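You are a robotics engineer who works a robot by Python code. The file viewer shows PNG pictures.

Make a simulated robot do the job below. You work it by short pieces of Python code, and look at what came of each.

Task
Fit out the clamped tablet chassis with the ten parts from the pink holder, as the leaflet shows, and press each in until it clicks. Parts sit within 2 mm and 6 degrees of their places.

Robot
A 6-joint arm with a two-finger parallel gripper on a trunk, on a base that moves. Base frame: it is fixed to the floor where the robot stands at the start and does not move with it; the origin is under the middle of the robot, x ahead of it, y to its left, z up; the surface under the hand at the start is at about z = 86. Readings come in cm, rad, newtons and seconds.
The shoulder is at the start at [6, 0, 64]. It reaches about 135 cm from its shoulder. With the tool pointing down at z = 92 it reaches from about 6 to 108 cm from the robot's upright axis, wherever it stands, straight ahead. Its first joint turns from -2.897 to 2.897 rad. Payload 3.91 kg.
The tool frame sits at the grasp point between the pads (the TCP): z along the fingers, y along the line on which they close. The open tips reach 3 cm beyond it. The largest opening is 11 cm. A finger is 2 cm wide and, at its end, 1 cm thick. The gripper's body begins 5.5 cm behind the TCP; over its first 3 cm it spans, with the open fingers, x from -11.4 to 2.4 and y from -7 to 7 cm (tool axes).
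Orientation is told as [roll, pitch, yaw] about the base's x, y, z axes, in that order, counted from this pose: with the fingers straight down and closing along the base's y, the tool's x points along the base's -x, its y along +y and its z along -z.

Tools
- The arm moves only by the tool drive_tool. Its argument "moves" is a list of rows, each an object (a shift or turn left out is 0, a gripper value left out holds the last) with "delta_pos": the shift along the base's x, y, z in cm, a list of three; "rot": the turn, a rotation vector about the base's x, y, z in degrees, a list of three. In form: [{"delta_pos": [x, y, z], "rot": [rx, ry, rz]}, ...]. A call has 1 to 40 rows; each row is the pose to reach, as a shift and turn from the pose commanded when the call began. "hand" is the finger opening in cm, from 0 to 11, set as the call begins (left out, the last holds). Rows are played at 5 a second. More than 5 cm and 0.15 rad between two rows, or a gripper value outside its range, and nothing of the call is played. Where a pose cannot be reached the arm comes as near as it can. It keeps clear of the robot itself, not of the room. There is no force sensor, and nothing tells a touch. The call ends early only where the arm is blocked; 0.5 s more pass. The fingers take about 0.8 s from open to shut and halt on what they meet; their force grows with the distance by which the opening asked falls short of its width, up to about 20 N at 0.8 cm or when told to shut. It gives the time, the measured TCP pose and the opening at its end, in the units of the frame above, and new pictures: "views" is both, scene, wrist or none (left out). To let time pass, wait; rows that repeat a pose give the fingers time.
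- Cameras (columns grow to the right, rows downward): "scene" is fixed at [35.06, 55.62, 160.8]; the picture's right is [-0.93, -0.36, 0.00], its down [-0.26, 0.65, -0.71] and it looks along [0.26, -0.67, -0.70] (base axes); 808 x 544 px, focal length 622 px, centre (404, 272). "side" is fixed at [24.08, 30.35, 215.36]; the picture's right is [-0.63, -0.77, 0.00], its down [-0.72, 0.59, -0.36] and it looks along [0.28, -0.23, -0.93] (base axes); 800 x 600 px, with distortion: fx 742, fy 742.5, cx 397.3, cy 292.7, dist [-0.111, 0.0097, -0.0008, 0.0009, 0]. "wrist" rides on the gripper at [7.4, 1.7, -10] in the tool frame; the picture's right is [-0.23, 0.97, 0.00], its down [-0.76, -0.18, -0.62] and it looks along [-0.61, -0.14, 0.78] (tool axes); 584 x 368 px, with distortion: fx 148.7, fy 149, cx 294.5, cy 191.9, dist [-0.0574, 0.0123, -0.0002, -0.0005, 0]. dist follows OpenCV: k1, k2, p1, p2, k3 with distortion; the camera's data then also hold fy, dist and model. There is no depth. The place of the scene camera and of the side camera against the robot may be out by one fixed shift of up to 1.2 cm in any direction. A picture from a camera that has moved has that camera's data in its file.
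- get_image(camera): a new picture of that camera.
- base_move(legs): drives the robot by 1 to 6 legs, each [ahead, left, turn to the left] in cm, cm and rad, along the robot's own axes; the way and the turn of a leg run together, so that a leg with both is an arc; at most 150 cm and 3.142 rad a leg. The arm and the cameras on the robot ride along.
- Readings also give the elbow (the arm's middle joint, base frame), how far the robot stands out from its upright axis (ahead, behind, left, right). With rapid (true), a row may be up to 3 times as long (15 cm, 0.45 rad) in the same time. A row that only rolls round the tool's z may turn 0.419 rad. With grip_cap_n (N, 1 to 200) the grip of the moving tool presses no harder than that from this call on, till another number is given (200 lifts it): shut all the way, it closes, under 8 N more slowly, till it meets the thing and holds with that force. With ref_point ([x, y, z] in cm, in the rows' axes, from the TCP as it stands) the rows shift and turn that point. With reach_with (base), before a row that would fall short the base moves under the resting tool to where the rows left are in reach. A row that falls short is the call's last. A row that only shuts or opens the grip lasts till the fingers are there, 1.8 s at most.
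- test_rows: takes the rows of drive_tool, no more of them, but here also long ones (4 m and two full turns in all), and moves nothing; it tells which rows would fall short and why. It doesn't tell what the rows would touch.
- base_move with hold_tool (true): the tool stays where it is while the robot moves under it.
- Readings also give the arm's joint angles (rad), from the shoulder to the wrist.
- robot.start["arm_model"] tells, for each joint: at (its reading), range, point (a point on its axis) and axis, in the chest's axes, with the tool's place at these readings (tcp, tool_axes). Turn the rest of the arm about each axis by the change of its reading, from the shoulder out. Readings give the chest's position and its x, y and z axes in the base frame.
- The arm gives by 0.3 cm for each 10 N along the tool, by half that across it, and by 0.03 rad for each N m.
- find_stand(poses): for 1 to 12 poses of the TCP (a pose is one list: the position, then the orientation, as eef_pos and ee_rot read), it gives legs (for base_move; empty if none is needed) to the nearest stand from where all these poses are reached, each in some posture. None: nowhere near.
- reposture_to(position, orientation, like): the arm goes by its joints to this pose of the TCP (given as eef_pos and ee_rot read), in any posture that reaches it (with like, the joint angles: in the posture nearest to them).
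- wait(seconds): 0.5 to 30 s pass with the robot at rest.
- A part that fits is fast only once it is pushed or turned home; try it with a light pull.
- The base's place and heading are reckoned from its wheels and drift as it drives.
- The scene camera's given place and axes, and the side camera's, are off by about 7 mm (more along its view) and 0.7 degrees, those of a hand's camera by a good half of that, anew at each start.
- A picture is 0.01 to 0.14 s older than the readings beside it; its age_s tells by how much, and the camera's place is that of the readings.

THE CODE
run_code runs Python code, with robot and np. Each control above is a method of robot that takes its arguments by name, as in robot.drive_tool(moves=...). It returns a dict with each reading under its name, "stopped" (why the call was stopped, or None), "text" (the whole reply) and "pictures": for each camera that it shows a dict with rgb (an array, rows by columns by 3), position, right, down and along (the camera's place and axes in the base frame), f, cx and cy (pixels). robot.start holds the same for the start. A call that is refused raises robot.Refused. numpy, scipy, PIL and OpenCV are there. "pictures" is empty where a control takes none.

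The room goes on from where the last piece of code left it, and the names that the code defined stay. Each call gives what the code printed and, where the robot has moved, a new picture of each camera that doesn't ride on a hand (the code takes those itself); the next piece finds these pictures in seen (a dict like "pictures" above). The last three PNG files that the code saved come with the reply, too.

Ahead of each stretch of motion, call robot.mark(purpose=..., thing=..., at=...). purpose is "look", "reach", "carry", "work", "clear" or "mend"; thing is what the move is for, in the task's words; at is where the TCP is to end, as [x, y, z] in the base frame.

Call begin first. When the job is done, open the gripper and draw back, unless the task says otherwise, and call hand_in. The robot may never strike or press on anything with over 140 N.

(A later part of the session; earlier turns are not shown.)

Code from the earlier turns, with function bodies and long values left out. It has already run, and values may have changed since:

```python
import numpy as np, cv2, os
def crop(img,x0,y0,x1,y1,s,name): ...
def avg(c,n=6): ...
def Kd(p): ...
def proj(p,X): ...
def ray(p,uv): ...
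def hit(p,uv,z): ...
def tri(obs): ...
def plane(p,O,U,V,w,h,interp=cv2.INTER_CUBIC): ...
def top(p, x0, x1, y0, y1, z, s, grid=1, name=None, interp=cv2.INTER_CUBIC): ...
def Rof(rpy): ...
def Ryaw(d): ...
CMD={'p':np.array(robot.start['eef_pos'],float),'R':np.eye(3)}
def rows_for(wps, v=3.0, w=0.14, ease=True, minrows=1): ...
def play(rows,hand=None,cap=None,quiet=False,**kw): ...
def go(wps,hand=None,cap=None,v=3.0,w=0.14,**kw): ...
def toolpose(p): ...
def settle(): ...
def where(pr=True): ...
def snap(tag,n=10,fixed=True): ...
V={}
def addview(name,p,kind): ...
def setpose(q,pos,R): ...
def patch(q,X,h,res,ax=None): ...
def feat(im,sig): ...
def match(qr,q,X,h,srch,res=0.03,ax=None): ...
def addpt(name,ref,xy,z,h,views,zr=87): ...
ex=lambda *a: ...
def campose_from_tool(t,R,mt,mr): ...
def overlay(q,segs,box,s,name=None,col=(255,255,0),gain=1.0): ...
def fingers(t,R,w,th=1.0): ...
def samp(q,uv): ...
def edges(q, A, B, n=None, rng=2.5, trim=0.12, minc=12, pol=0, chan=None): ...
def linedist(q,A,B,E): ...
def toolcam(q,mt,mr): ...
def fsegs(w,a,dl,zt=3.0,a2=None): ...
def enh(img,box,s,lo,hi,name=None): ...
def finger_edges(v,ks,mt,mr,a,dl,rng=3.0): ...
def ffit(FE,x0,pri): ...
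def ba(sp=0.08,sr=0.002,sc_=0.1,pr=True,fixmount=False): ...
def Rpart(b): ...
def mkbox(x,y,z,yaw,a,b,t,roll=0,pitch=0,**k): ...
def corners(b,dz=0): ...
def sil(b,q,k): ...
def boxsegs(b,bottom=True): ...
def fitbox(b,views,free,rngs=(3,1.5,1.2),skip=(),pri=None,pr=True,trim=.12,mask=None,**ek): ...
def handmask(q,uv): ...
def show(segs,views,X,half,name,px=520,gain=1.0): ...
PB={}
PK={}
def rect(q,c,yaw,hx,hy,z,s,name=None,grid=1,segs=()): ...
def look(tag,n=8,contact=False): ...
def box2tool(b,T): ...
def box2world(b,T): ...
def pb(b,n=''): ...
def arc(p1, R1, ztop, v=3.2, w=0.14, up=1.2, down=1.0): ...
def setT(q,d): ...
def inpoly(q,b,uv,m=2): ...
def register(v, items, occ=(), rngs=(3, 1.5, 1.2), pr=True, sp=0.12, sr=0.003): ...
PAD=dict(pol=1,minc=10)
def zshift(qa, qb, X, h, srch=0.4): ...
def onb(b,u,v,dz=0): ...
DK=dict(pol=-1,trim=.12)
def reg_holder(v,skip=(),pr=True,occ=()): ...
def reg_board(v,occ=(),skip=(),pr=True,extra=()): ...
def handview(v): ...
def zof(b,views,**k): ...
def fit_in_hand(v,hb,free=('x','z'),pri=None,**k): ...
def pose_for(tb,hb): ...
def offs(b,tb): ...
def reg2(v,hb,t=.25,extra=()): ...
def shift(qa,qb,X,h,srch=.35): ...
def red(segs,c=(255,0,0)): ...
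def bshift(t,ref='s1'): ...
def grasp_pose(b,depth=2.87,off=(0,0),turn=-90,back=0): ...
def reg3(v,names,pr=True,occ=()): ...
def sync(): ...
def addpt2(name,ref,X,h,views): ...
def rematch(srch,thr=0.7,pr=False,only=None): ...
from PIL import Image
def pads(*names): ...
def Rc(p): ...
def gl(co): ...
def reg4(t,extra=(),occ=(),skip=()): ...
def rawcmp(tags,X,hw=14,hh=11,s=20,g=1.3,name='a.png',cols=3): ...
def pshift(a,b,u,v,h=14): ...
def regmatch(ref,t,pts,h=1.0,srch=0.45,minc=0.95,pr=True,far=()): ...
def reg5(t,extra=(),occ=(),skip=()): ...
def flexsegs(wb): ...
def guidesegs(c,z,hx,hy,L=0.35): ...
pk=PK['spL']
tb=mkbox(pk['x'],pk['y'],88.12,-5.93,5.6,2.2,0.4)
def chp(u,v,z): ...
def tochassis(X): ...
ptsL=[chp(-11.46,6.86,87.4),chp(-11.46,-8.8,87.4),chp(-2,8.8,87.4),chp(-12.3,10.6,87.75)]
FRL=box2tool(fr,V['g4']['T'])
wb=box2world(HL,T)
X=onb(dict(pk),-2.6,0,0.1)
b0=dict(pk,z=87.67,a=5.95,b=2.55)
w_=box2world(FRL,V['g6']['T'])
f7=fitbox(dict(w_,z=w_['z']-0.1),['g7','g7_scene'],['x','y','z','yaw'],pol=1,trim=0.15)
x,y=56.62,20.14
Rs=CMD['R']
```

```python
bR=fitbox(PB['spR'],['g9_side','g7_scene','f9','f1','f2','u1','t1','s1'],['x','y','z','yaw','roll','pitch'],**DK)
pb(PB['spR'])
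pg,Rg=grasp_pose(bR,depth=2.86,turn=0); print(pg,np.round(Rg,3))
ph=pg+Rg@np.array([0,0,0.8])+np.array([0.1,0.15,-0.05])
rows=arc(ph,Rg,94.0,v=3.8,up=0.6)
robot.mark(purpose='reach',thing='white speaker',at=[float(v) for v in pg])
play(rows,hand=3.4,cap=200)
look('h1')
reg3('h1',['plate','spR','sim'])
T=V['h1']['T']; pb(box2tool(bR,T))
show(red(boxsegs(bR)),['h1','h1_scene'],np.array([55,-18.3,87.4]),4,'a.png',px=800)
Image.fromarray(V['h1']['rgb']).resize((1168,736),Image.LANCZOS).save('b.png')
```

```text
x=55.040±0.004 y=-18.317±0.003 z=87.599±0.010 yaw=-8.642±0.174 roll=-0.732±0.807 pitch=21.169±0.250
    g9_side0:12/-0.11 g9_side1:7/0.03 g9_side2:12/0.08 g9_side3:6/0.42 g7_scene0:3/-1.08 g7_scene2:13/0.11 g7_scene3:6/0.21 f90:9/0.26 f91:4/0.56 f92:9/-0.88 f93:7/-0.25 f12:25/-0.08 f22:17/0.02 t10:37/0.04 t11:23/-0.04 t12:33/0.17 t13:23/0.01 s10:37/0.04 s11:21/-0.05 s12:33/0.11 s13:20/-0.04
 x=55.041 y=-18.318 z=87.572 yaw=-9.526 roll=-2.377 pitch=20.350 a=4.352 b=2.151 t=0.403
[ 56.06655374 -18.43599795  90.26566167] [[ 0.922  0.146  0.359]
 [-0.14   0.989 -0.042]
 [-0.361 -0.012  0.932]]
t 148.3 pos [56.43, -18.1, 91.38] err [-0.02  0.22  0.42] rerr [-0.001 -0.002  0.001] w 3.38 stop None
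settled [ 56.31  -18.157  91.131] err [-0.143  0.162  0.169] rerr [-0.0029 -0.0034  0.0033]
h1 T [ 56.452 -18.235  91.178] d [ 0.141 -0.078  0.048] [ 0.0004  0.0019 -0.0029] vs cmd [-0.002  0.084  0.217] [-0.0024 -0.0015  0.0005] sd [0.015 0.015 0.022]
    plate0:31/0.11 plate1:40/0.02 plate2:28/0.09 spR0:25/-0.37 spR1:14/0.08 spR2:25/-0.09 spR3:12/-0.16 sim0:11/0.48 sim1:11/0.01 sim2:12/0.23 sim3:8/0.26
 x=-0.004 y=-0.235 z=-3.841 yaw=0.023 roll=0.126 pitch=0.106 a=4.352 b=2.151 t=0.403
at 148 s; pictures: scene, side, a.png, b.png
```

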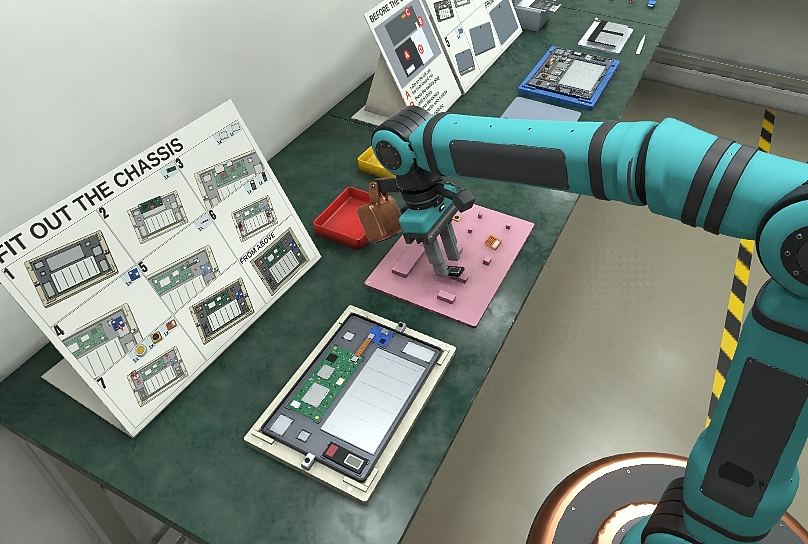

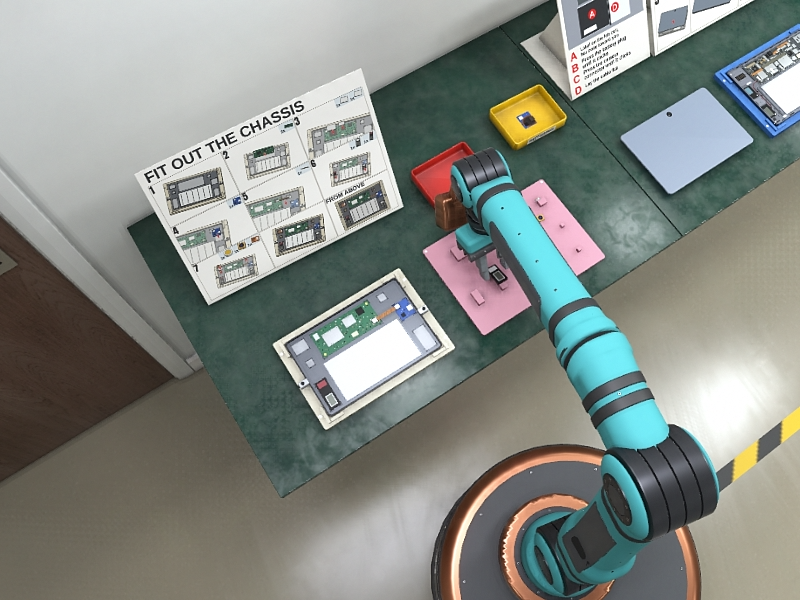

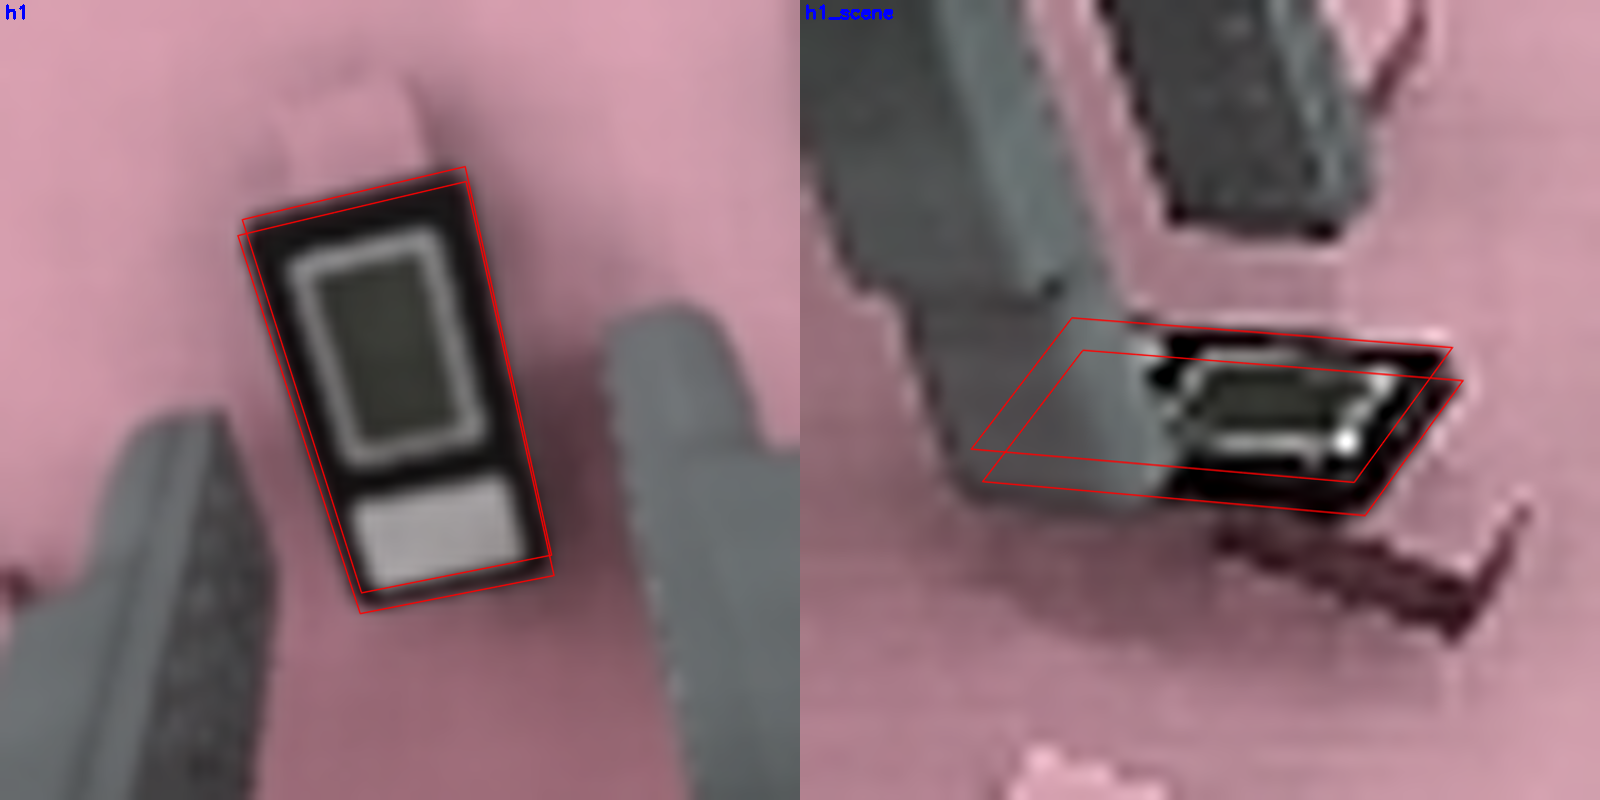

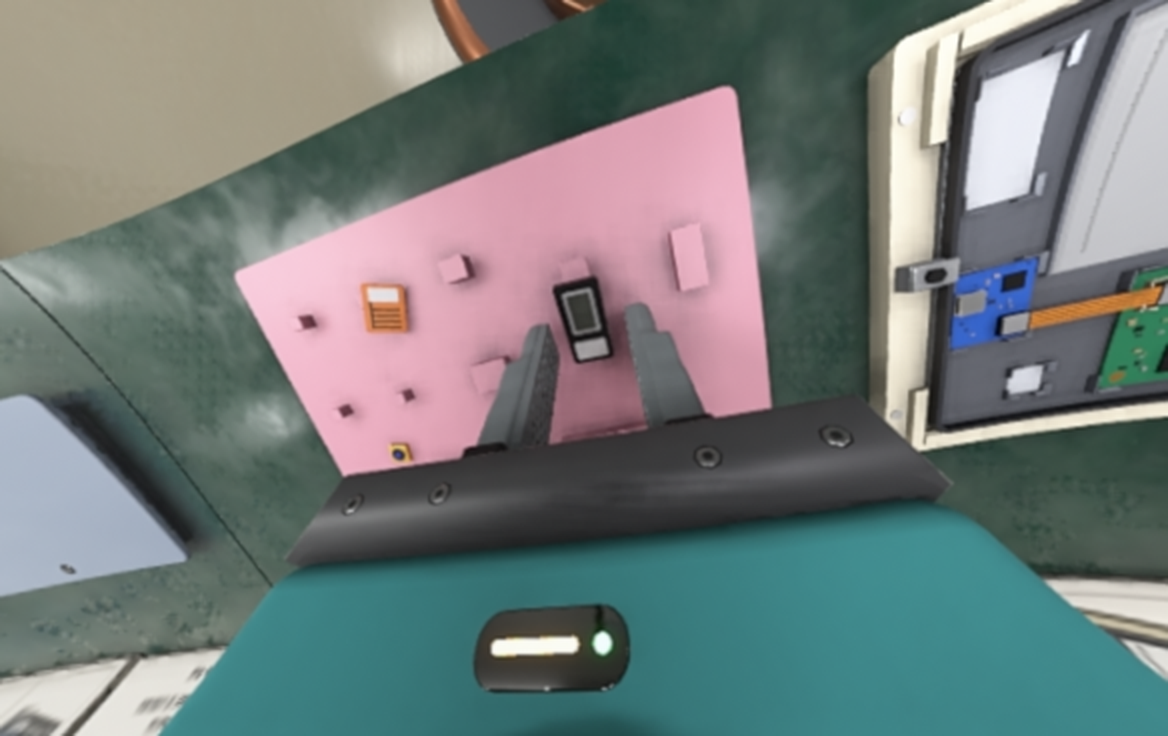

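```python
PB['spR']=dict(bR)
h=box2tool(bR,T)
d=T[1]@np.array([h['x'],h['y'],h['z']+2.86])
go([(CMD['p']+d,CMD['R'])],v=0.7)
look('h2'); reg3('h2',['plate','spR','sim']); h=box2tool(bR,V['h2']['T']); pb(h)
if abs(h['y'])<0.14 and -2.93<h['z']<-2.74:
    play([(CMD['p'],CMD['R'])],hand=0,cap=9)
    look('h3'); print(V['h3']['w'])
    ptsH=[(50.4,-28.4,87.2),(50.05,-23.7,87.2),(55.85,-24.5,87.2),(53.0,-12.5,87.2),(49.7,-34.0,87.2),(55.2,-30.5,87.2),(54.7,-35.4,87.2),(60.5,-0.4,87.6),(58.3,-2.9,88.5),(47.9,-9.5,86.4),(58.7,-33.15,86.7)]
    T=regmatch('h2','h3',ptsH,h=1.2)
    hR=fitbox(bR,['h3'],['x','y'],**DK); HR=box2tool(hR,T); pb(HR)
    show(red(boxsegs(hR)),['h3','h3_scene'],np.array([55,-18.3,87.4]),4,'a.png',px=800)
```

```text
t 149.3 pos [55.85, -18.29, 90.24] err [-0.21  0.22  0.19] rerr [-0.    -0.     0.004] w 3.38 stop None
settled [ 56.003 -18.448  90.234] err [-0.062  0.065  0.183] rerr [-0.0031 -0.0009  0.0005]
h2 T [ 56.055 -18.462  90.195] d [ 0.052 -0.014 -0.038] [ 0.001   0.001  -0.0009] vs cmd [-0.01   0.051  0.145] [-0.0021  0.0001 -0.0004] sd [0.013 0.013 0.019]
    plate0:29/0.08 plate1:40/0.05 plate2:28/0.02 spR0:20/-0.29 spR1:15/0.13 spR2:26/-0.08 spR3:13/-0.05 sim0:11/0.73 sim1:11/0.03 sim2:13/0.22 sim3:11/0.50
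 x=-0.019 y=0.031 z=-2.791 yaw=0.063 roll=0.105 pitch=0.013 a=4.352 b=2.151 t=0.403
t 150.3 pos [56.04, -18.34, 90.37] err [-0.02  0.17  0.32] rerr [0.    0.002 0.004] w 2.16 stop None
settled [ 55.965 -18.314  90.211] err [-0.1    0.199  0.16 ] rerr [0.0004 0.0007 0.0011]
2.16
h3 T [ 56.065 -18.441  90.244] d [ 0.1004 -0.1275  0.0331 -0.0008  0.0009 -0.0015] n 10 res px [ 0.04  0.04  0.03  0.02 -0.03  0.12 -0.01 -0.   -0.04 -0.02 -0.03 -0.02
 -0.03 -0.01  0.04 -0.03  0.02 -0.03  0.   -0.02]
x=55.006±0.008 y=-18.307±0.008
    h30:6/-0.09 h31:15/0.06 h32:7/-0.27 h33:13/0.07
 x=-0.036 y=0.011 z=-2.852 yaw=0.031 roll=0.023 pitch=-0.093 a=4.352 b=2.151 t=0.403
at 150 s; pictures: scene, side, a.png
```

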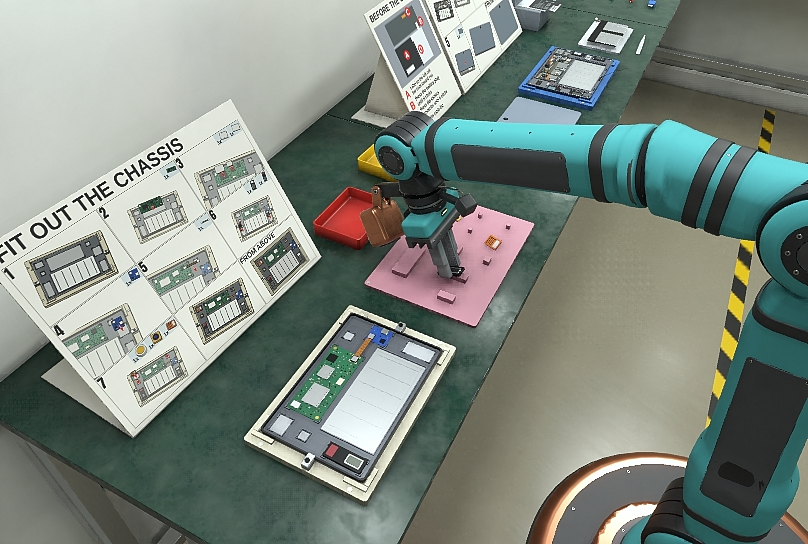

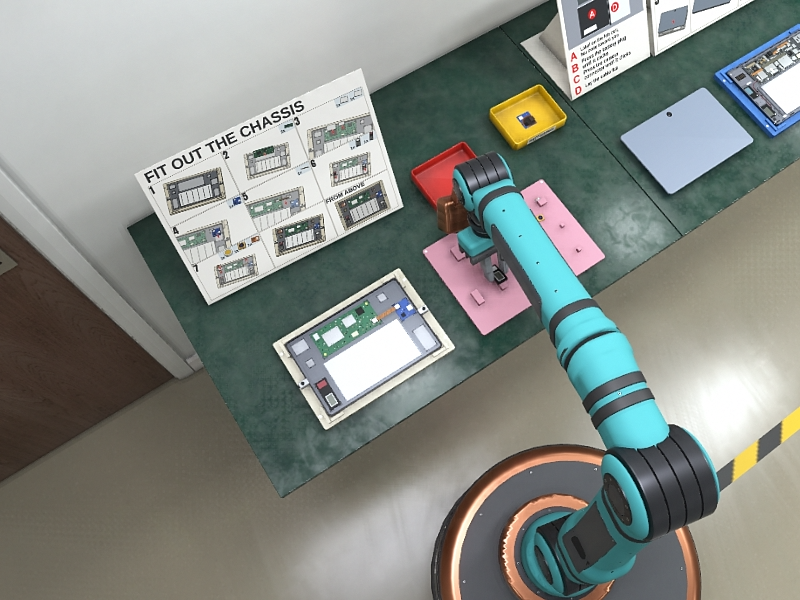

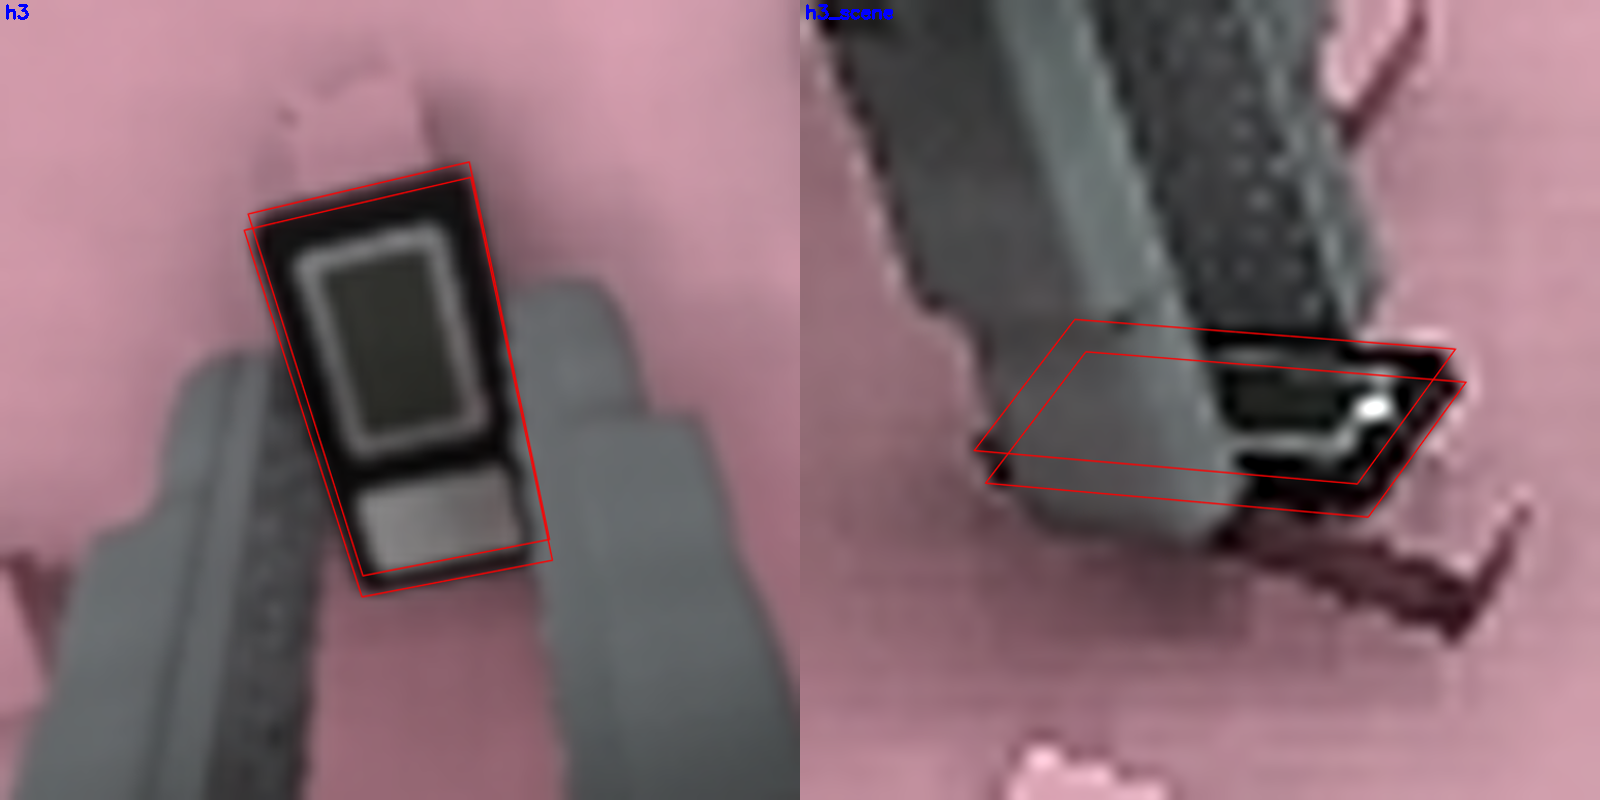

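```python
HR.update(y=0.0,yaw=0.0,roll=0.0,a=4.4,b=2.2,t=0.32,x=-0.045)
c=onb(hR,-0.65,0,0)
fr=fitbox(dict(hR,x=c[0],y=c[1],z=c[2],a=2.3,b=1.47,t=0),['h3'],['x','y','a','b'],pol=1,trim=0.15,rngs=(4,2,1.2))
FRR=box2tool(fr,V['h3']['T']); pb(FRR)
pk=PK['spR']; tb=mkbox(pk['x'],pk['y'],88.06,-5.93,4.4,2.2,0.32)
p,R=pose_for(tb,HR)
robot.mark(purpose='carry',thing='white speaker',at=[float(v) for v in p])
play(arc(p+np.array([0.05,0.05,0.7]),R,93.6,v=3.4))
look('h4')
EXR=pads('cam','spR','spL')+[('bay',PK['bay'],PAD),('ch2',PK['ch2'],dict(chan=(0,0,1),pol=-1,trim=0.1))]
EXR=[e for e in EXR if e[0]!='spL']
for i in range(2): reg5('h4',extra=EXR,occ=[box2world(HR,V['h4']['T'])])
T=V['h4']['T']; wb=box2world(HR,T); pb(wb); offs(wb,tb)
w_=box2world(FRR,T); f_=fitbox(w_,['h4'],['x','y'],pol=1,trim=0.15,pr=False); pb(box2tool(f_,T))
show(red(boxsegs(wb))+red(boxsegs(pk,False),(0,255,0)),['h4','h4_scene'],np.array([pk['x'],pk['y'],88.0]),3.8,'a.png',px=800,gain=1.4)
Image.fromarray(V['h4']['rgb']).resize((1168,736),Image.LANCZOS).save('b.png')
```

```text
x=54.364±0.007 y=-18.208±0.007 a=2.294±0.015 b=1.474±0.015
    h30:13/-0.01 h31:9/-0.02 h32:13/0.01 h33:8/0.01
 x=-0.726 y=0.012 z=-2.869 yaw=0.031 roll=0.023 pitch=-0.093 a=2.294 b=1.474 t=0.000
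t 153.5 pos [53.92, 0.28, 91.87] err [-0.06  0.12  0.26] rerr [-0.003  0.003  0.004] w 2.16 stop None
settled [53.905  0.224 91.748] err [-0.077  0.066  0.136] rerr [-0.0052  0.0022  0.003 ]
h4 T [53.92   0.211 91.709] d [ 0.015 -0.013 -0.039] [-0.0027  0.0011 -0.0041] vs cmd [-0.062  0.053  0.096] [-0.0079  0.0033 -0.0011] sd [0.02  0.026 0.041]
    bd0:17/0.28 bd1:40/-0.21 cc0:3/-0.05 cc1:5/0.17 cc2:3/0.38 cc3:3/0.09 spR1:10/-0.16 bay0:40/-0.01 bay1:40/0.22 bay3:40/-0.09 ch22:3/-0.12
h4 T [53.92   0.211 91.709] d [ 0.015 -0.013 -0.039] [-0.0027  0.0011 -0.0041] vs cmd [-0.062  0.053  0.096] [-0.0079  0.0033 -0.0011] sd [0.02  0.026 0.041]
    bd0:17/0.28 bd1:40/-0.21 cc0:3/-0.05 cc1:5/0.17 cc2:3/0.38 cc3:3/0.09 spR1:10/-0.16 bay0:40/-0.01 bay1:40/0.22 bay3:40/-0.09 ch22:3/-0.12
 x=53.862 y=0.193 z=88.857 yaw=-5.992 roll=-0.470 pitch=0.141 a=4.400 b=2.200 t=0.320
to go [ 0.021 -0.081 -0.797] deg [ 0.45 -0.19  0.06]
 x=-0.728 y=0.009 z=-2.869 yaw=0.031 roll=0.023 pitch=-0.093 a=2.294 b=1.474 t=0.000
at 154 s; pictures: scene, side, a.png, b.png
```

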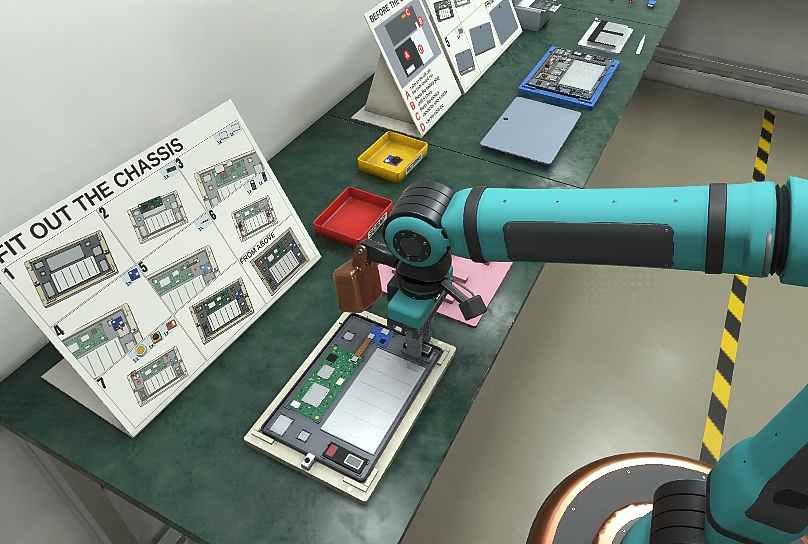

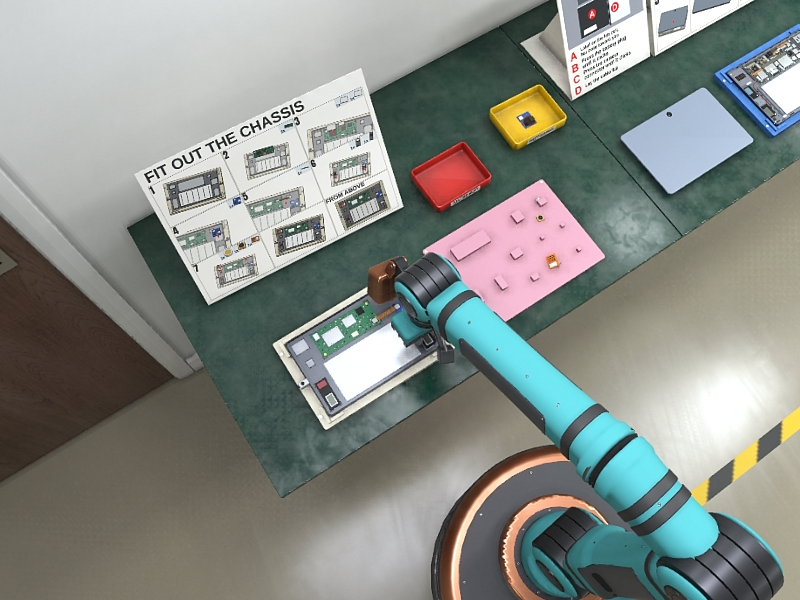

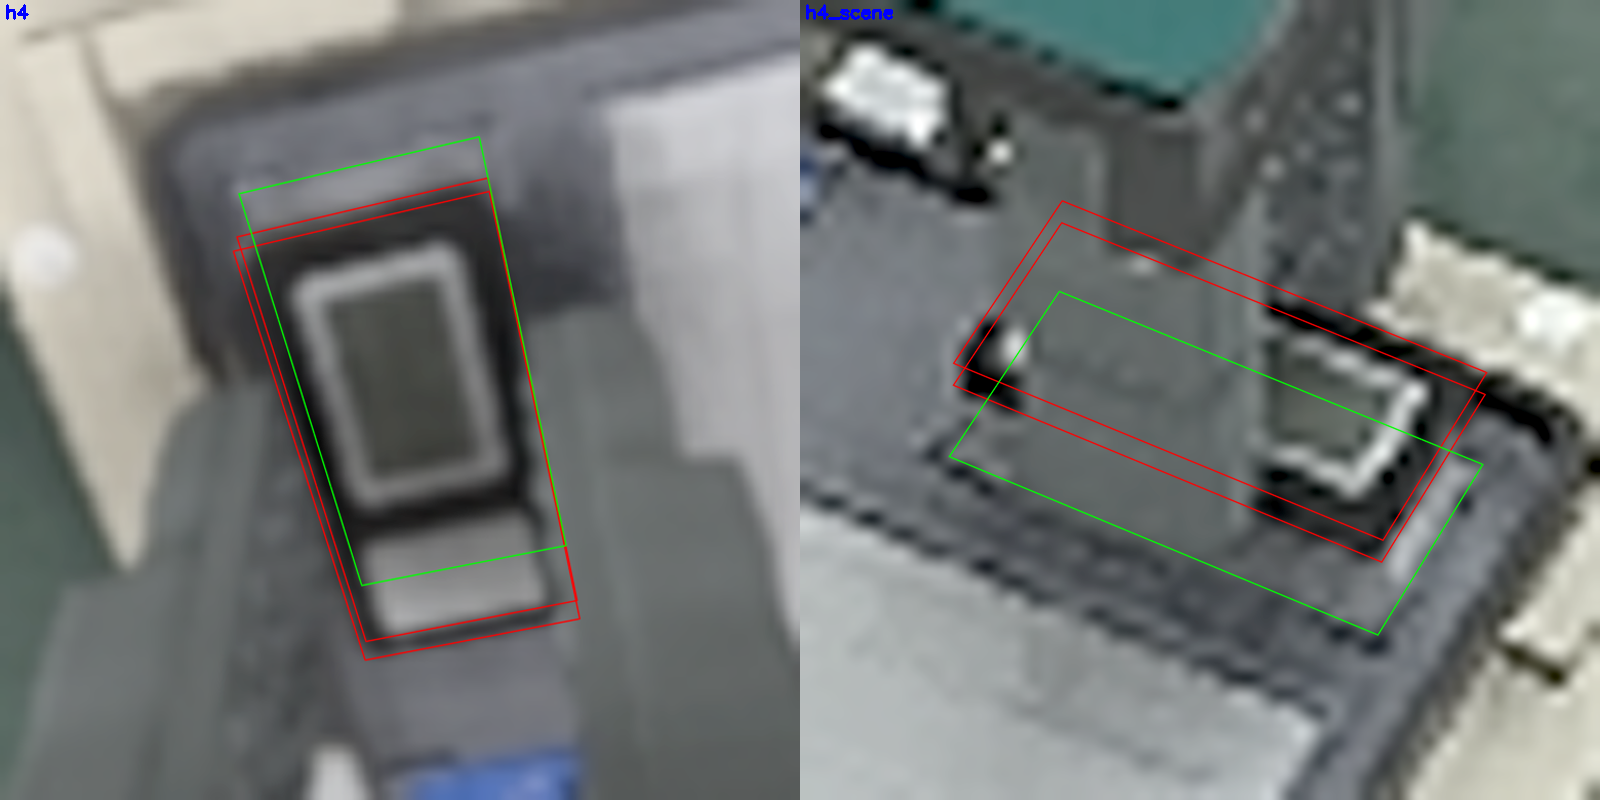

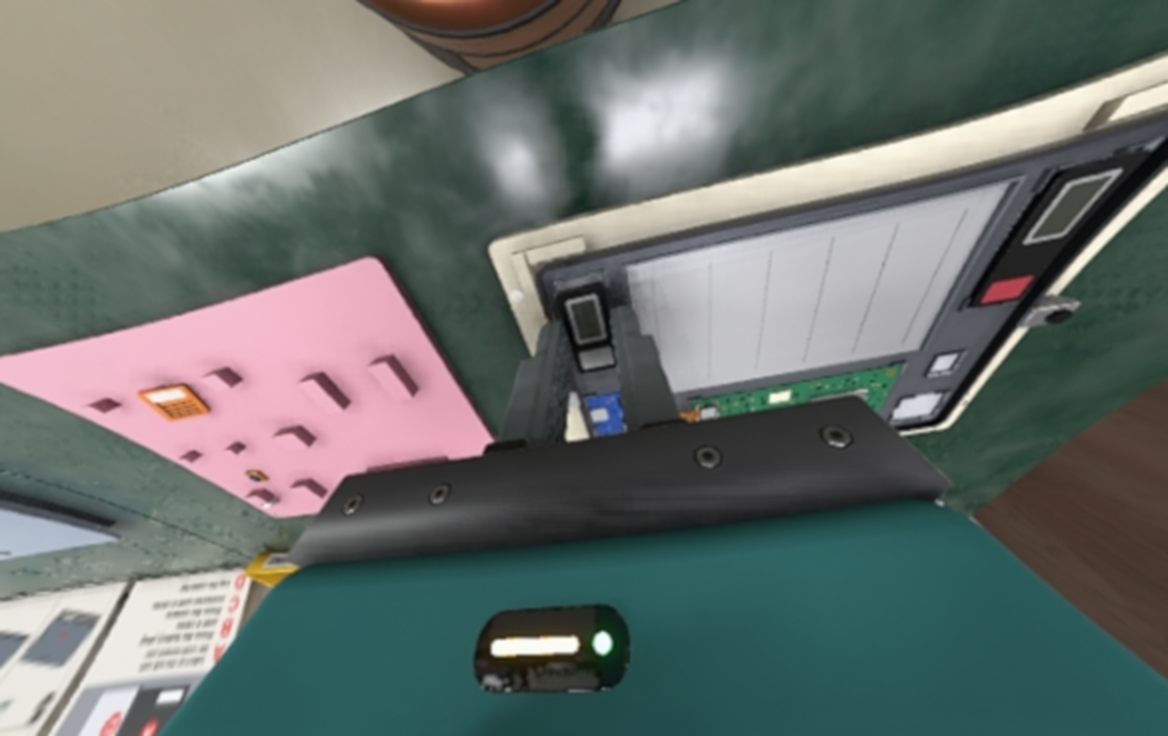

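```python
d,_=offs(wb,tb)
go([(CMD['p']+d,CMD['R'])],v=0.6)
look('h5')
q=V['h4']
ptsR=[chp(-11.46,-8.8,87.4),chp(-11.46,6.86,87.4),chp(-2,8.8,87.4),chp(-12.3,-12.5,87.75),chp(-1.9,-0.75,87.7),chp(-3.0,-11.9,87.8),(53.0,-12.5,87.2),(53,-18,87.2),(50.4,-28.4,87.2)]
for uv,z in [((258,148),87.0),((246,123),87.0),((292,122),87.4),((186,130),86.4)]:
    ptsR.append(np.ravel(hit(q,np.array(uv,float),z)))
T=regmatch('h4','h5',ptsR,h=0.9,minc=0.9); wb=box2world(HR,T); pb(wb); d,_=offs(wb,tb)
w_=box2world(FRR,T); f_=fitbox(w_,['h5_scene'],['x','y'],pol=1,trim=0.15,pr=False); print('scene-minus-wrist',round(f_['x']-w_['x'],3),round(f_['y']-w_['y'],3))
fitbox(pk,['h3_scene'],['x','y'],**PAD)
show(red(boxsegs(wb))+red(boxsegs(dict(pk,z=87.67,a=4.75,b=2.55),False),(0,255,0)),['h5','h5_scene'],np.array([pk['x']-0.5,pk['y'],87.8]),3.0,'a.png',px=800,gain=1.7)
```

```text
to go [ 0.021 -0.081 -0.797] deg [ 0.45 -0.19  0.06]
t 154.4 pos [53.81, 0.17, 91.09] err [-0.19  0.09  0.27] rerr [-0.003  0.002  0.004] w 2.16 stop None
settled [5.3841e+01 4.5000e-02 9.1100e+01] err [-0.162 -0.031  0.285] rerr [-0.003   0.0025  0.003 ]
h5 T [53.939  0.094 90.966] d [ 0.0973  0.0489 -0.1348 -0.0039  0.0015 -0.0041] n 12 res px [ 0.32 -0.03 -0.01 -0.04 -0.02  0.02  0.04 -0.11 -0.04 -0.02 -0.01  0.15
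 -0.21 -0.07  0.05  0.01  0.15  0.07  0.04  0.09 -0.09  0.09 -0.06 -0.1 ]
 x=53.878 y=0.080 z=88.114 yaw=-5.992 roll=-0.421 pitch=0.189 a=4.400 b=2.200 t=0.320
to go [ 0.005  0.033 -0.054] deg [ 0.4  -0.23  0.06]
scene-minus-wrist 0.012 -0.035
x=53.909±0.020 y=0.134±0.024
    h3_scene0:18/-0.12 h3_scene1:7/-0.11 h3_scene2:18/-0.12 h3_scene3:7/-0.11
at 154 s; pictures: scene, side, a.png
```

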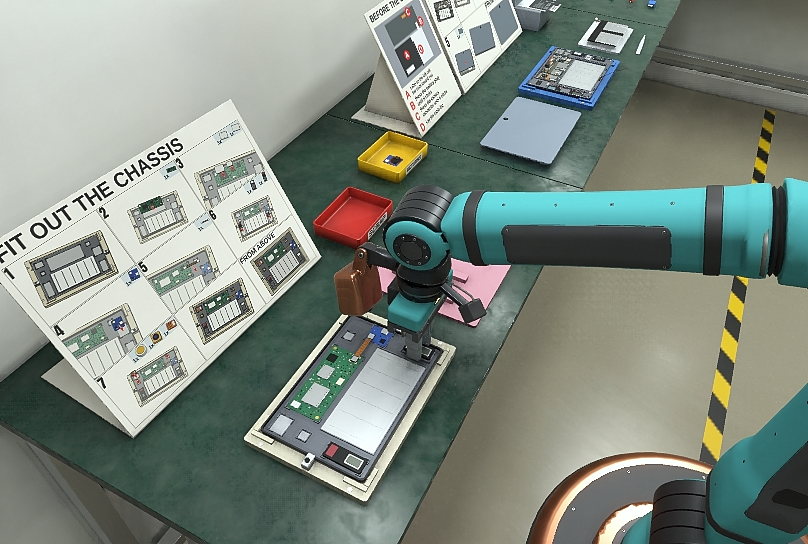

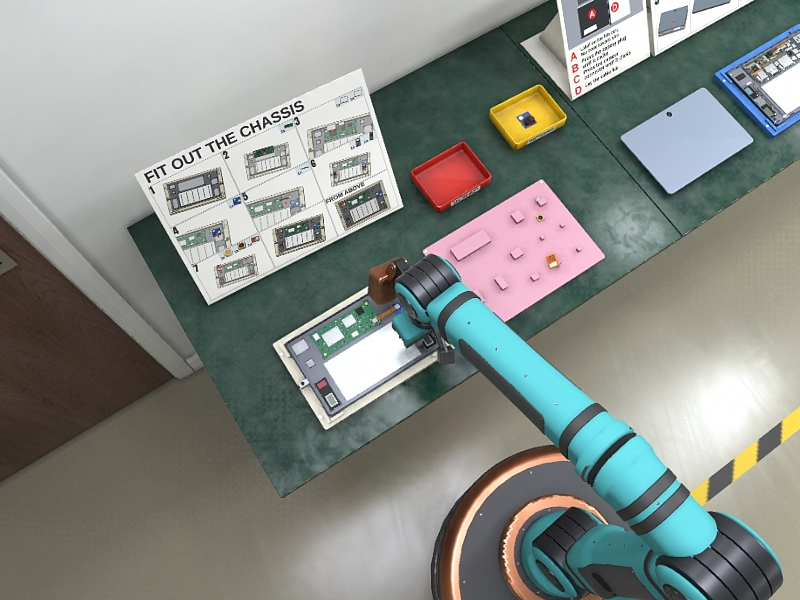

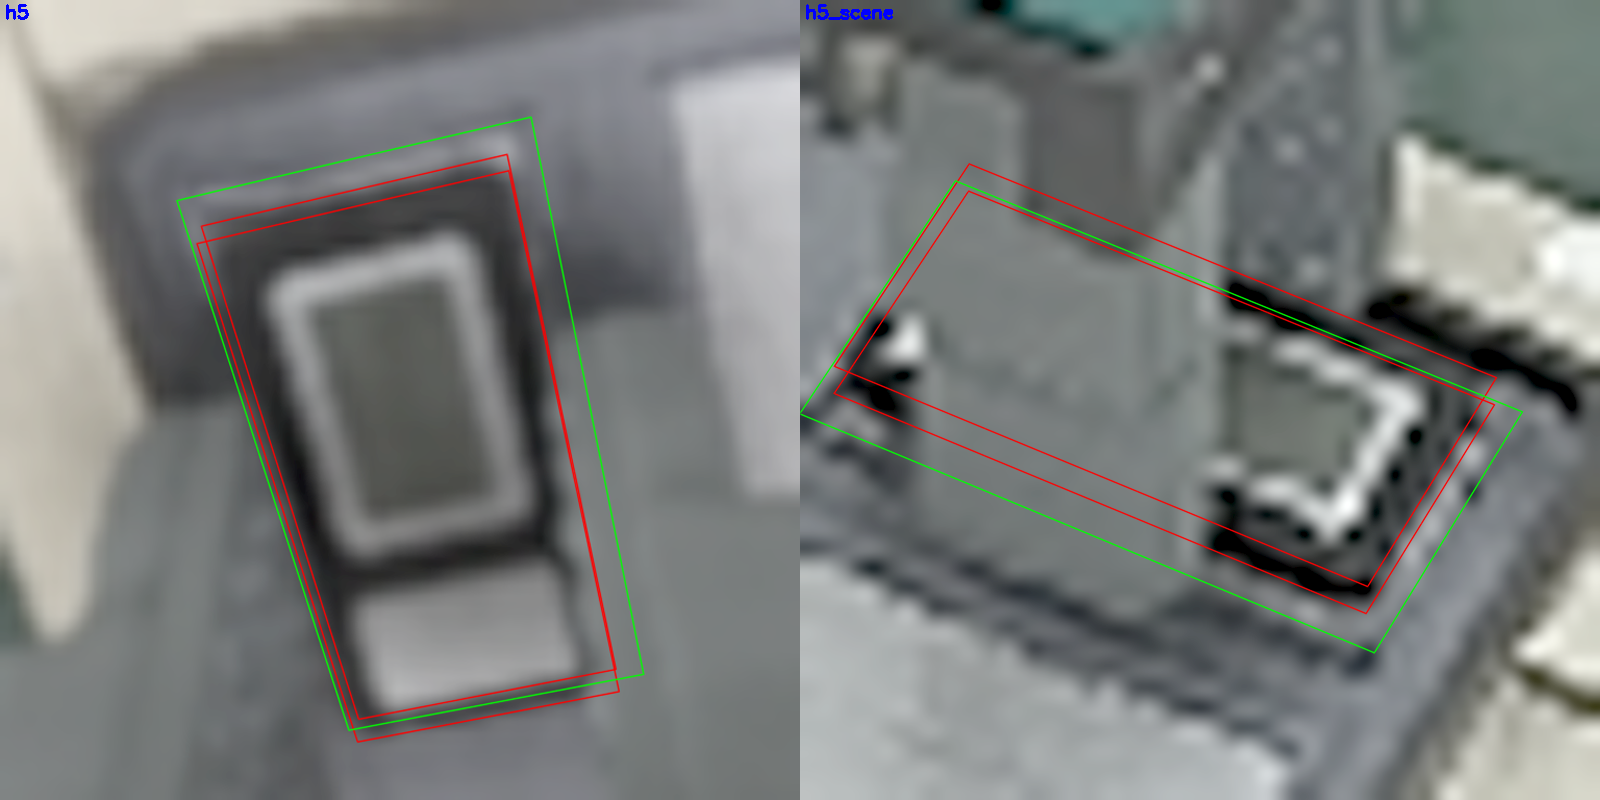

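```python
go([(CMD['p']+np.array([0.0,0.03,-0.11]),CMD['R'])],v=0.5)
look('h6'); T=regmatch('h5','h6',ptsR,h=0.9,minc=0.9); wb=box2world(HR,T); pb(wb); d,_=offs(wb,tb)
if abs(d[0])<0.09 and abs(d[1])<0.09:
    robot.mark(purpose='clear',thing='white speaker',at=[float(v) for v in CMD['p']])
    play([(CMD['p'],CMD['R'])],hand=2.6)
    look('h7'); T=regmatch('h6','h7',ptsR,h=0.9,minc=0.9)
    w_=box2world(FRR,V['h6']['T']); pb(w_)
    f6=fitbox(w_,['h6','h6_scene'],['x','y','z'],pol=1,trim=0.15)
    f7=fitbox(dict(w_,z=w_['z']-0.2),['h7','h7_scene'],['x','y','z','yaw'],pol=1,trim=0.15)
    show(red(boxsegs(dict(tb,z=87.81))),['h7','h7_scene'],np.array([pk['x'],pk['y'],87.8]),3.2,'a.png',px=800,gain=1.8)
```

```text
t 154.8 pos [54.04, 0.24, 90.92] err [0.04 0.13 0.21] rerr [-0.003  0.003  0.004] w 2.16 stop None
settled [53.984  0.184 90.686] err [-0.019  0.078 -0.02 ] rerr [-0.003   0.0045  0.0041]
h6 T [5.4046e+01 4.8000e-02 9.0794e+01] d [ 0.0615 -0.1357  0.1081  0.0034 -0.0025 -0.0017] n 12 res px [ 0.41 -0.18  0.    0.05 -0.69 -0.01 -0.01  0.1  -0.01  0.07 -0.01  0.42
 -1.41  0.27  0.18  0.1  -0.2   0.64 -0.44 -0.19  0.21 -0.23 -1.66 -0.37]
 x=53.991 y=0.055 z=87.942 yaw=-5.790 roll=0.011 pitch=0.117 a=4.400 b=2.200 t=0.320
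to go [-0.108  0.058  0.118] deg [-0.02 -0.12 -0.14]
at 155 s; pictures: scene, side
```

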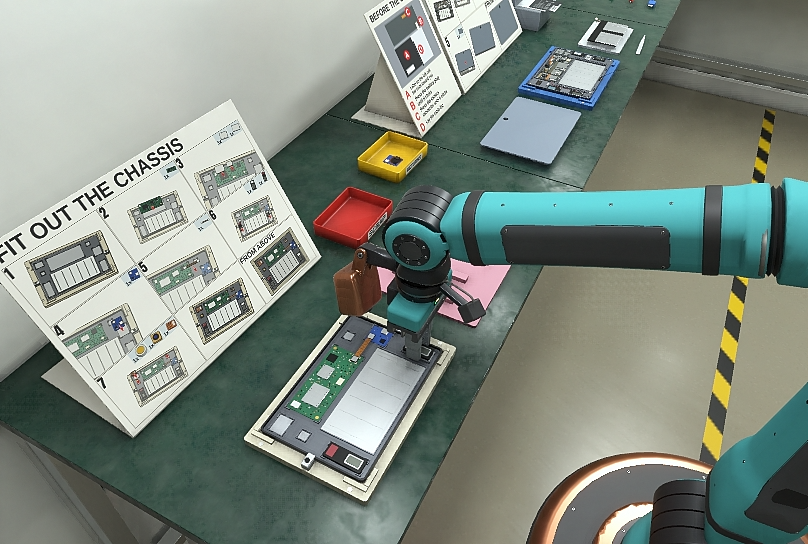

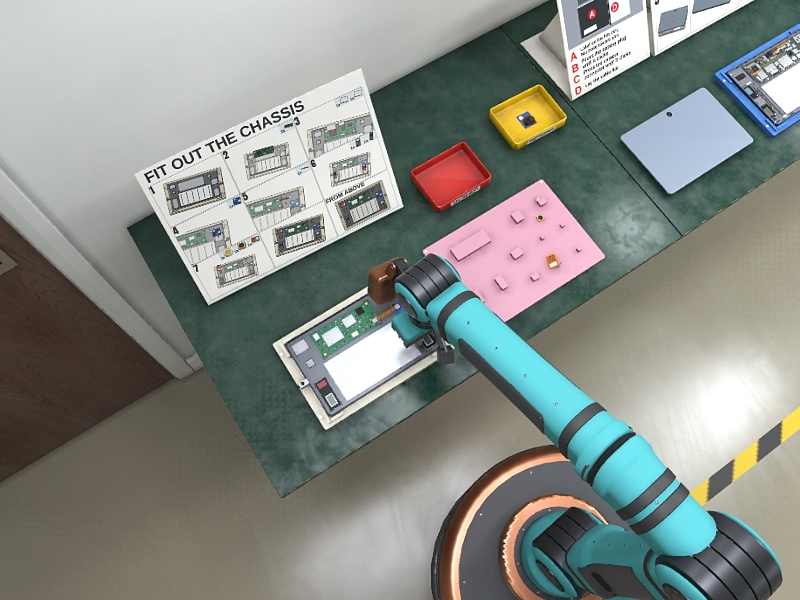

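```python
def regmatch(ref,t,pts,h=0.9,srch=0.6,minc=0.92,pr=True):
    q=V[t]; setT(q,np.zeros(6)); sc=np.array([.1,.1,.1,.003,.003,.003]); x=np.zeros(6)
    for outer in range(3):
        obs=[]
        for X in pts:
            X=np.array(X,float)
            try: uv,s=match(V[ref],q,X,h,srch if outer==0 else 0.4)
            except Exception: continue
            if uv is not None and s>minc and 12<uv[1]<360: obs.append((X,uv))
        def res(x):
            setT(q,x*sc)
            return np.r_[np.concatenate([(proj(q,X)-uv)/0.1 for X,uv in obs]),x]
        for it in range(6):
            r=res(x); J=np.array([(res(x+0.05*e)-r)/0.05 for e in np.eye(6)]).T
            w=1/np.sqrt(1+(r/1.5)**2); x=x-np.linalg.lstsq(J*w[:,None],r*w,rcond=None)[0]
        r=res(x)
    q['d']=x*sc
    if pr: print(t,'T',np.round(q['T'][0],3),'d',np.round(x*sc,4),'n',len(obs),'res px',np.round(r[:-6]*0.1,2))
    return q['T']
T=regmatch('h5','h6',ptsR); wb=box2world(HR,T); pb(wb); d,_=offs(wb,tb)
w_=box2world(FRR,T); f_=fitbox(w_,['h6_scene'],['x','y'],pol=1,trim=0.15,pr=False); print('scene-minus-wrist',round(f_['x']-w_['x'],3),round(f_['y']-w_['y'],3))
f_=fitbox(w_,['h6'],['x','y'],pol=1,trim=0.15,pr=False); pb(box2tool(f_,T))
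print(shift(V['h5_scene'],V['h6_scene'],onb(w_,-0.7,0,0),0.8))
show(red(boxsegs(wb))+red(boxsegs(dict(pk,z=87.67,a=4.75,b=2.55),False),(0,255,0)),['h6','h6_scene'],np.array([pk['x']-0.5,pk['y'],87.8]),3.0,'a.png',px=800,gain=1.7)
```

```text
h6 T [54.018  0.094 90.906] d [ 0.0336 -0.0897  0.2201 -0.0037  0.0009 -0.0051] n 13 res px [ 0.05 -0.05 -0.01 -0.08 -0.05  0.08  0.15  0.25 -0.02  0.    0.08  0.06
 -0.04 -0.09 -0.38 -0.31  0.04  0.04 -0.08 -0.01  0.08  0.05 -0.06  0.
 -0.04 -0.01]
 x=53.953 y=0.081 z=88.054 yaw=-5.988 roll=-0.408 pitch=0.269 a=4.400 b=2.200 t=0.320
to go [-0.07   0.032  0.006] deg [ 0.38 -0.31  0.06]
scene-minus-wrist 0.021 -0.039
 x=-0.727 y=0.010 z=-2.869 yaw=0.031 roll=0.023 pitch=-0.093 a=2.294 b=1.474 t=0.000
 0.073  0.036 (0.93)
at 155 s; pictures: a.png
```

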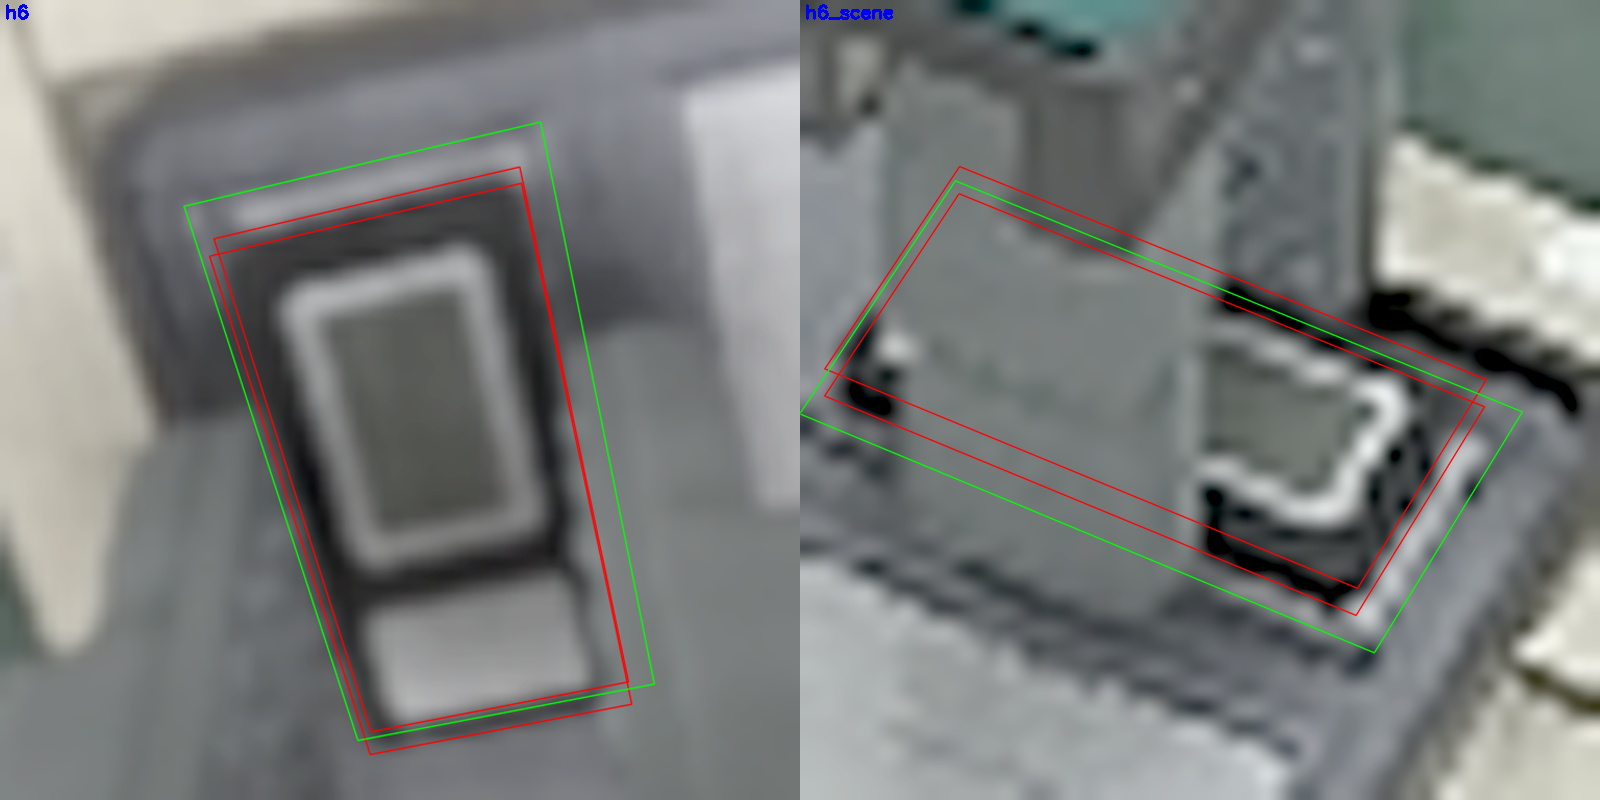

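```python
go([(CMD['p']+np.array([-0.06,0.02,0.0]),CMD['R'])],v=0.5)
look('h6b'); T=regmatch('h6','h6b',ptsR); wb=box2world(HR,T); pb(wb); d,_=offs(wb,tb)
if abs(d[0])<0.09 and abs(d[1])<0.09:
    robot.mark(purpose='clear',thing='white speaker',at=[float(v) for v in CMD['p']])
    play([(CMD['p'],CMD['R'])],hand=2.6)
    look('h7'); T=regmatch('h6','h7',ptsR)
    w_=box2world(FRR,V['h6b']['T']); pb(w_)
    f6=fitbox(w_,['h6b','h6b_scene'],['x','y','z'],pol=1,trim=0.15)
    f7=fitbox(dict(w_,z=w_['z']-0.2),['h7','h7_scene'],['x','y','z','yaw'],pol=1,trim=0.15)
    show(red(boxsegs(dict(tb,z=87.81))),['h7','h7_scene'],np.array([pk['x'],pk['y'],87.8]),3.2,'a.png',px=800,gain=1.8)
```

```text
t 155.3 pos [54.04, 0.24, 90.92] err [0.1  0.11 0.21] rerr [-0.003  0.003  0.004] w 2.16 stop None
settled [53.988  0.184 90.689] err [ 0.045  0.058 -0.016] rerr [-0.0031  0.0041  0.0042]
h6b T [5.4016e+01 9.0000e-02 9.0901e+01] d [ 0.0274 -0.0939  0.2111 -0.0034  0.0009 -0.0046] n 13 res px [-0.   -0.05  0.01 -0.03 -0.13  0.02  0.03 -0.04 -0.02  0.05 -0.02  0.05
 -0.14 -0.01 -0.04  0.14  0.11 -0.01  0.09  0.07  0.03 -0.01  0.02  0.01
 -0.06 -0.03]
 x=53.952 y=0.077 z=88.049 yaw=-5.953 roll=-0.401 pitch=0.245 a=4.400 b=2.200 t=0.320
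to go [-0.069  0.036  0.011] deg [ 0.37 -0.29  0.02]
t 156.1 pos [54.01, 0.24, 90.92] err [0.07 0.11 0.21] rerr [-0.003  0.003  0.004] w 2.54 stop None
settled [53.958  0.184 90.69 ] err [ 0.014  0.058 -0.016] rerr [-0.0021  0.0051  0.0043]
h7 T [53.982  0.092 90.918] d [ 0.0245 -0.0922  0.2281 -0.0043  0.0008 -0.005 ] n 13 res px [-0.05 -0.03  0.04 -0.04 -0.09  0.01 -0.04 -0.14 -0.03  0.11 -0.07 -0.02
  0.02 -0.02  0.2   0.11 -0.08  0.    0.21  0.29 -0.01 -0.1   0.01  0.09
  0.09  0.01]
 x=53.275 y=0.159 z=88.036 yaw=-5.922 roll=-0.378 pitch=0.245 a=2.294 b=1.474 t=0.000
x=53.268±0.016 y=0.159±0.010 z=88.056±0.033
    h6b0:13/0.01 h6b1:9/-0.01 h6b2:13/0.03 h6b3:8/-0.04 h6b_scene0:5/-0.09 h6b_scene1:4/-0.18 h6b_scene2:7/0.00
x=53.174±0.015 y=0.201±0.010 z=87.920±0.032 yaw=-5.794±0.655
    h70:13/-0.05 h71:9/-0.00 h72:13/-0.05 h73:8/-0.02 h7_scene0:5/-0.05 h7_scene1:4/-0.09 h7_scene2:8/0.00
at 156 s; pictures: scene, side, a.png
```

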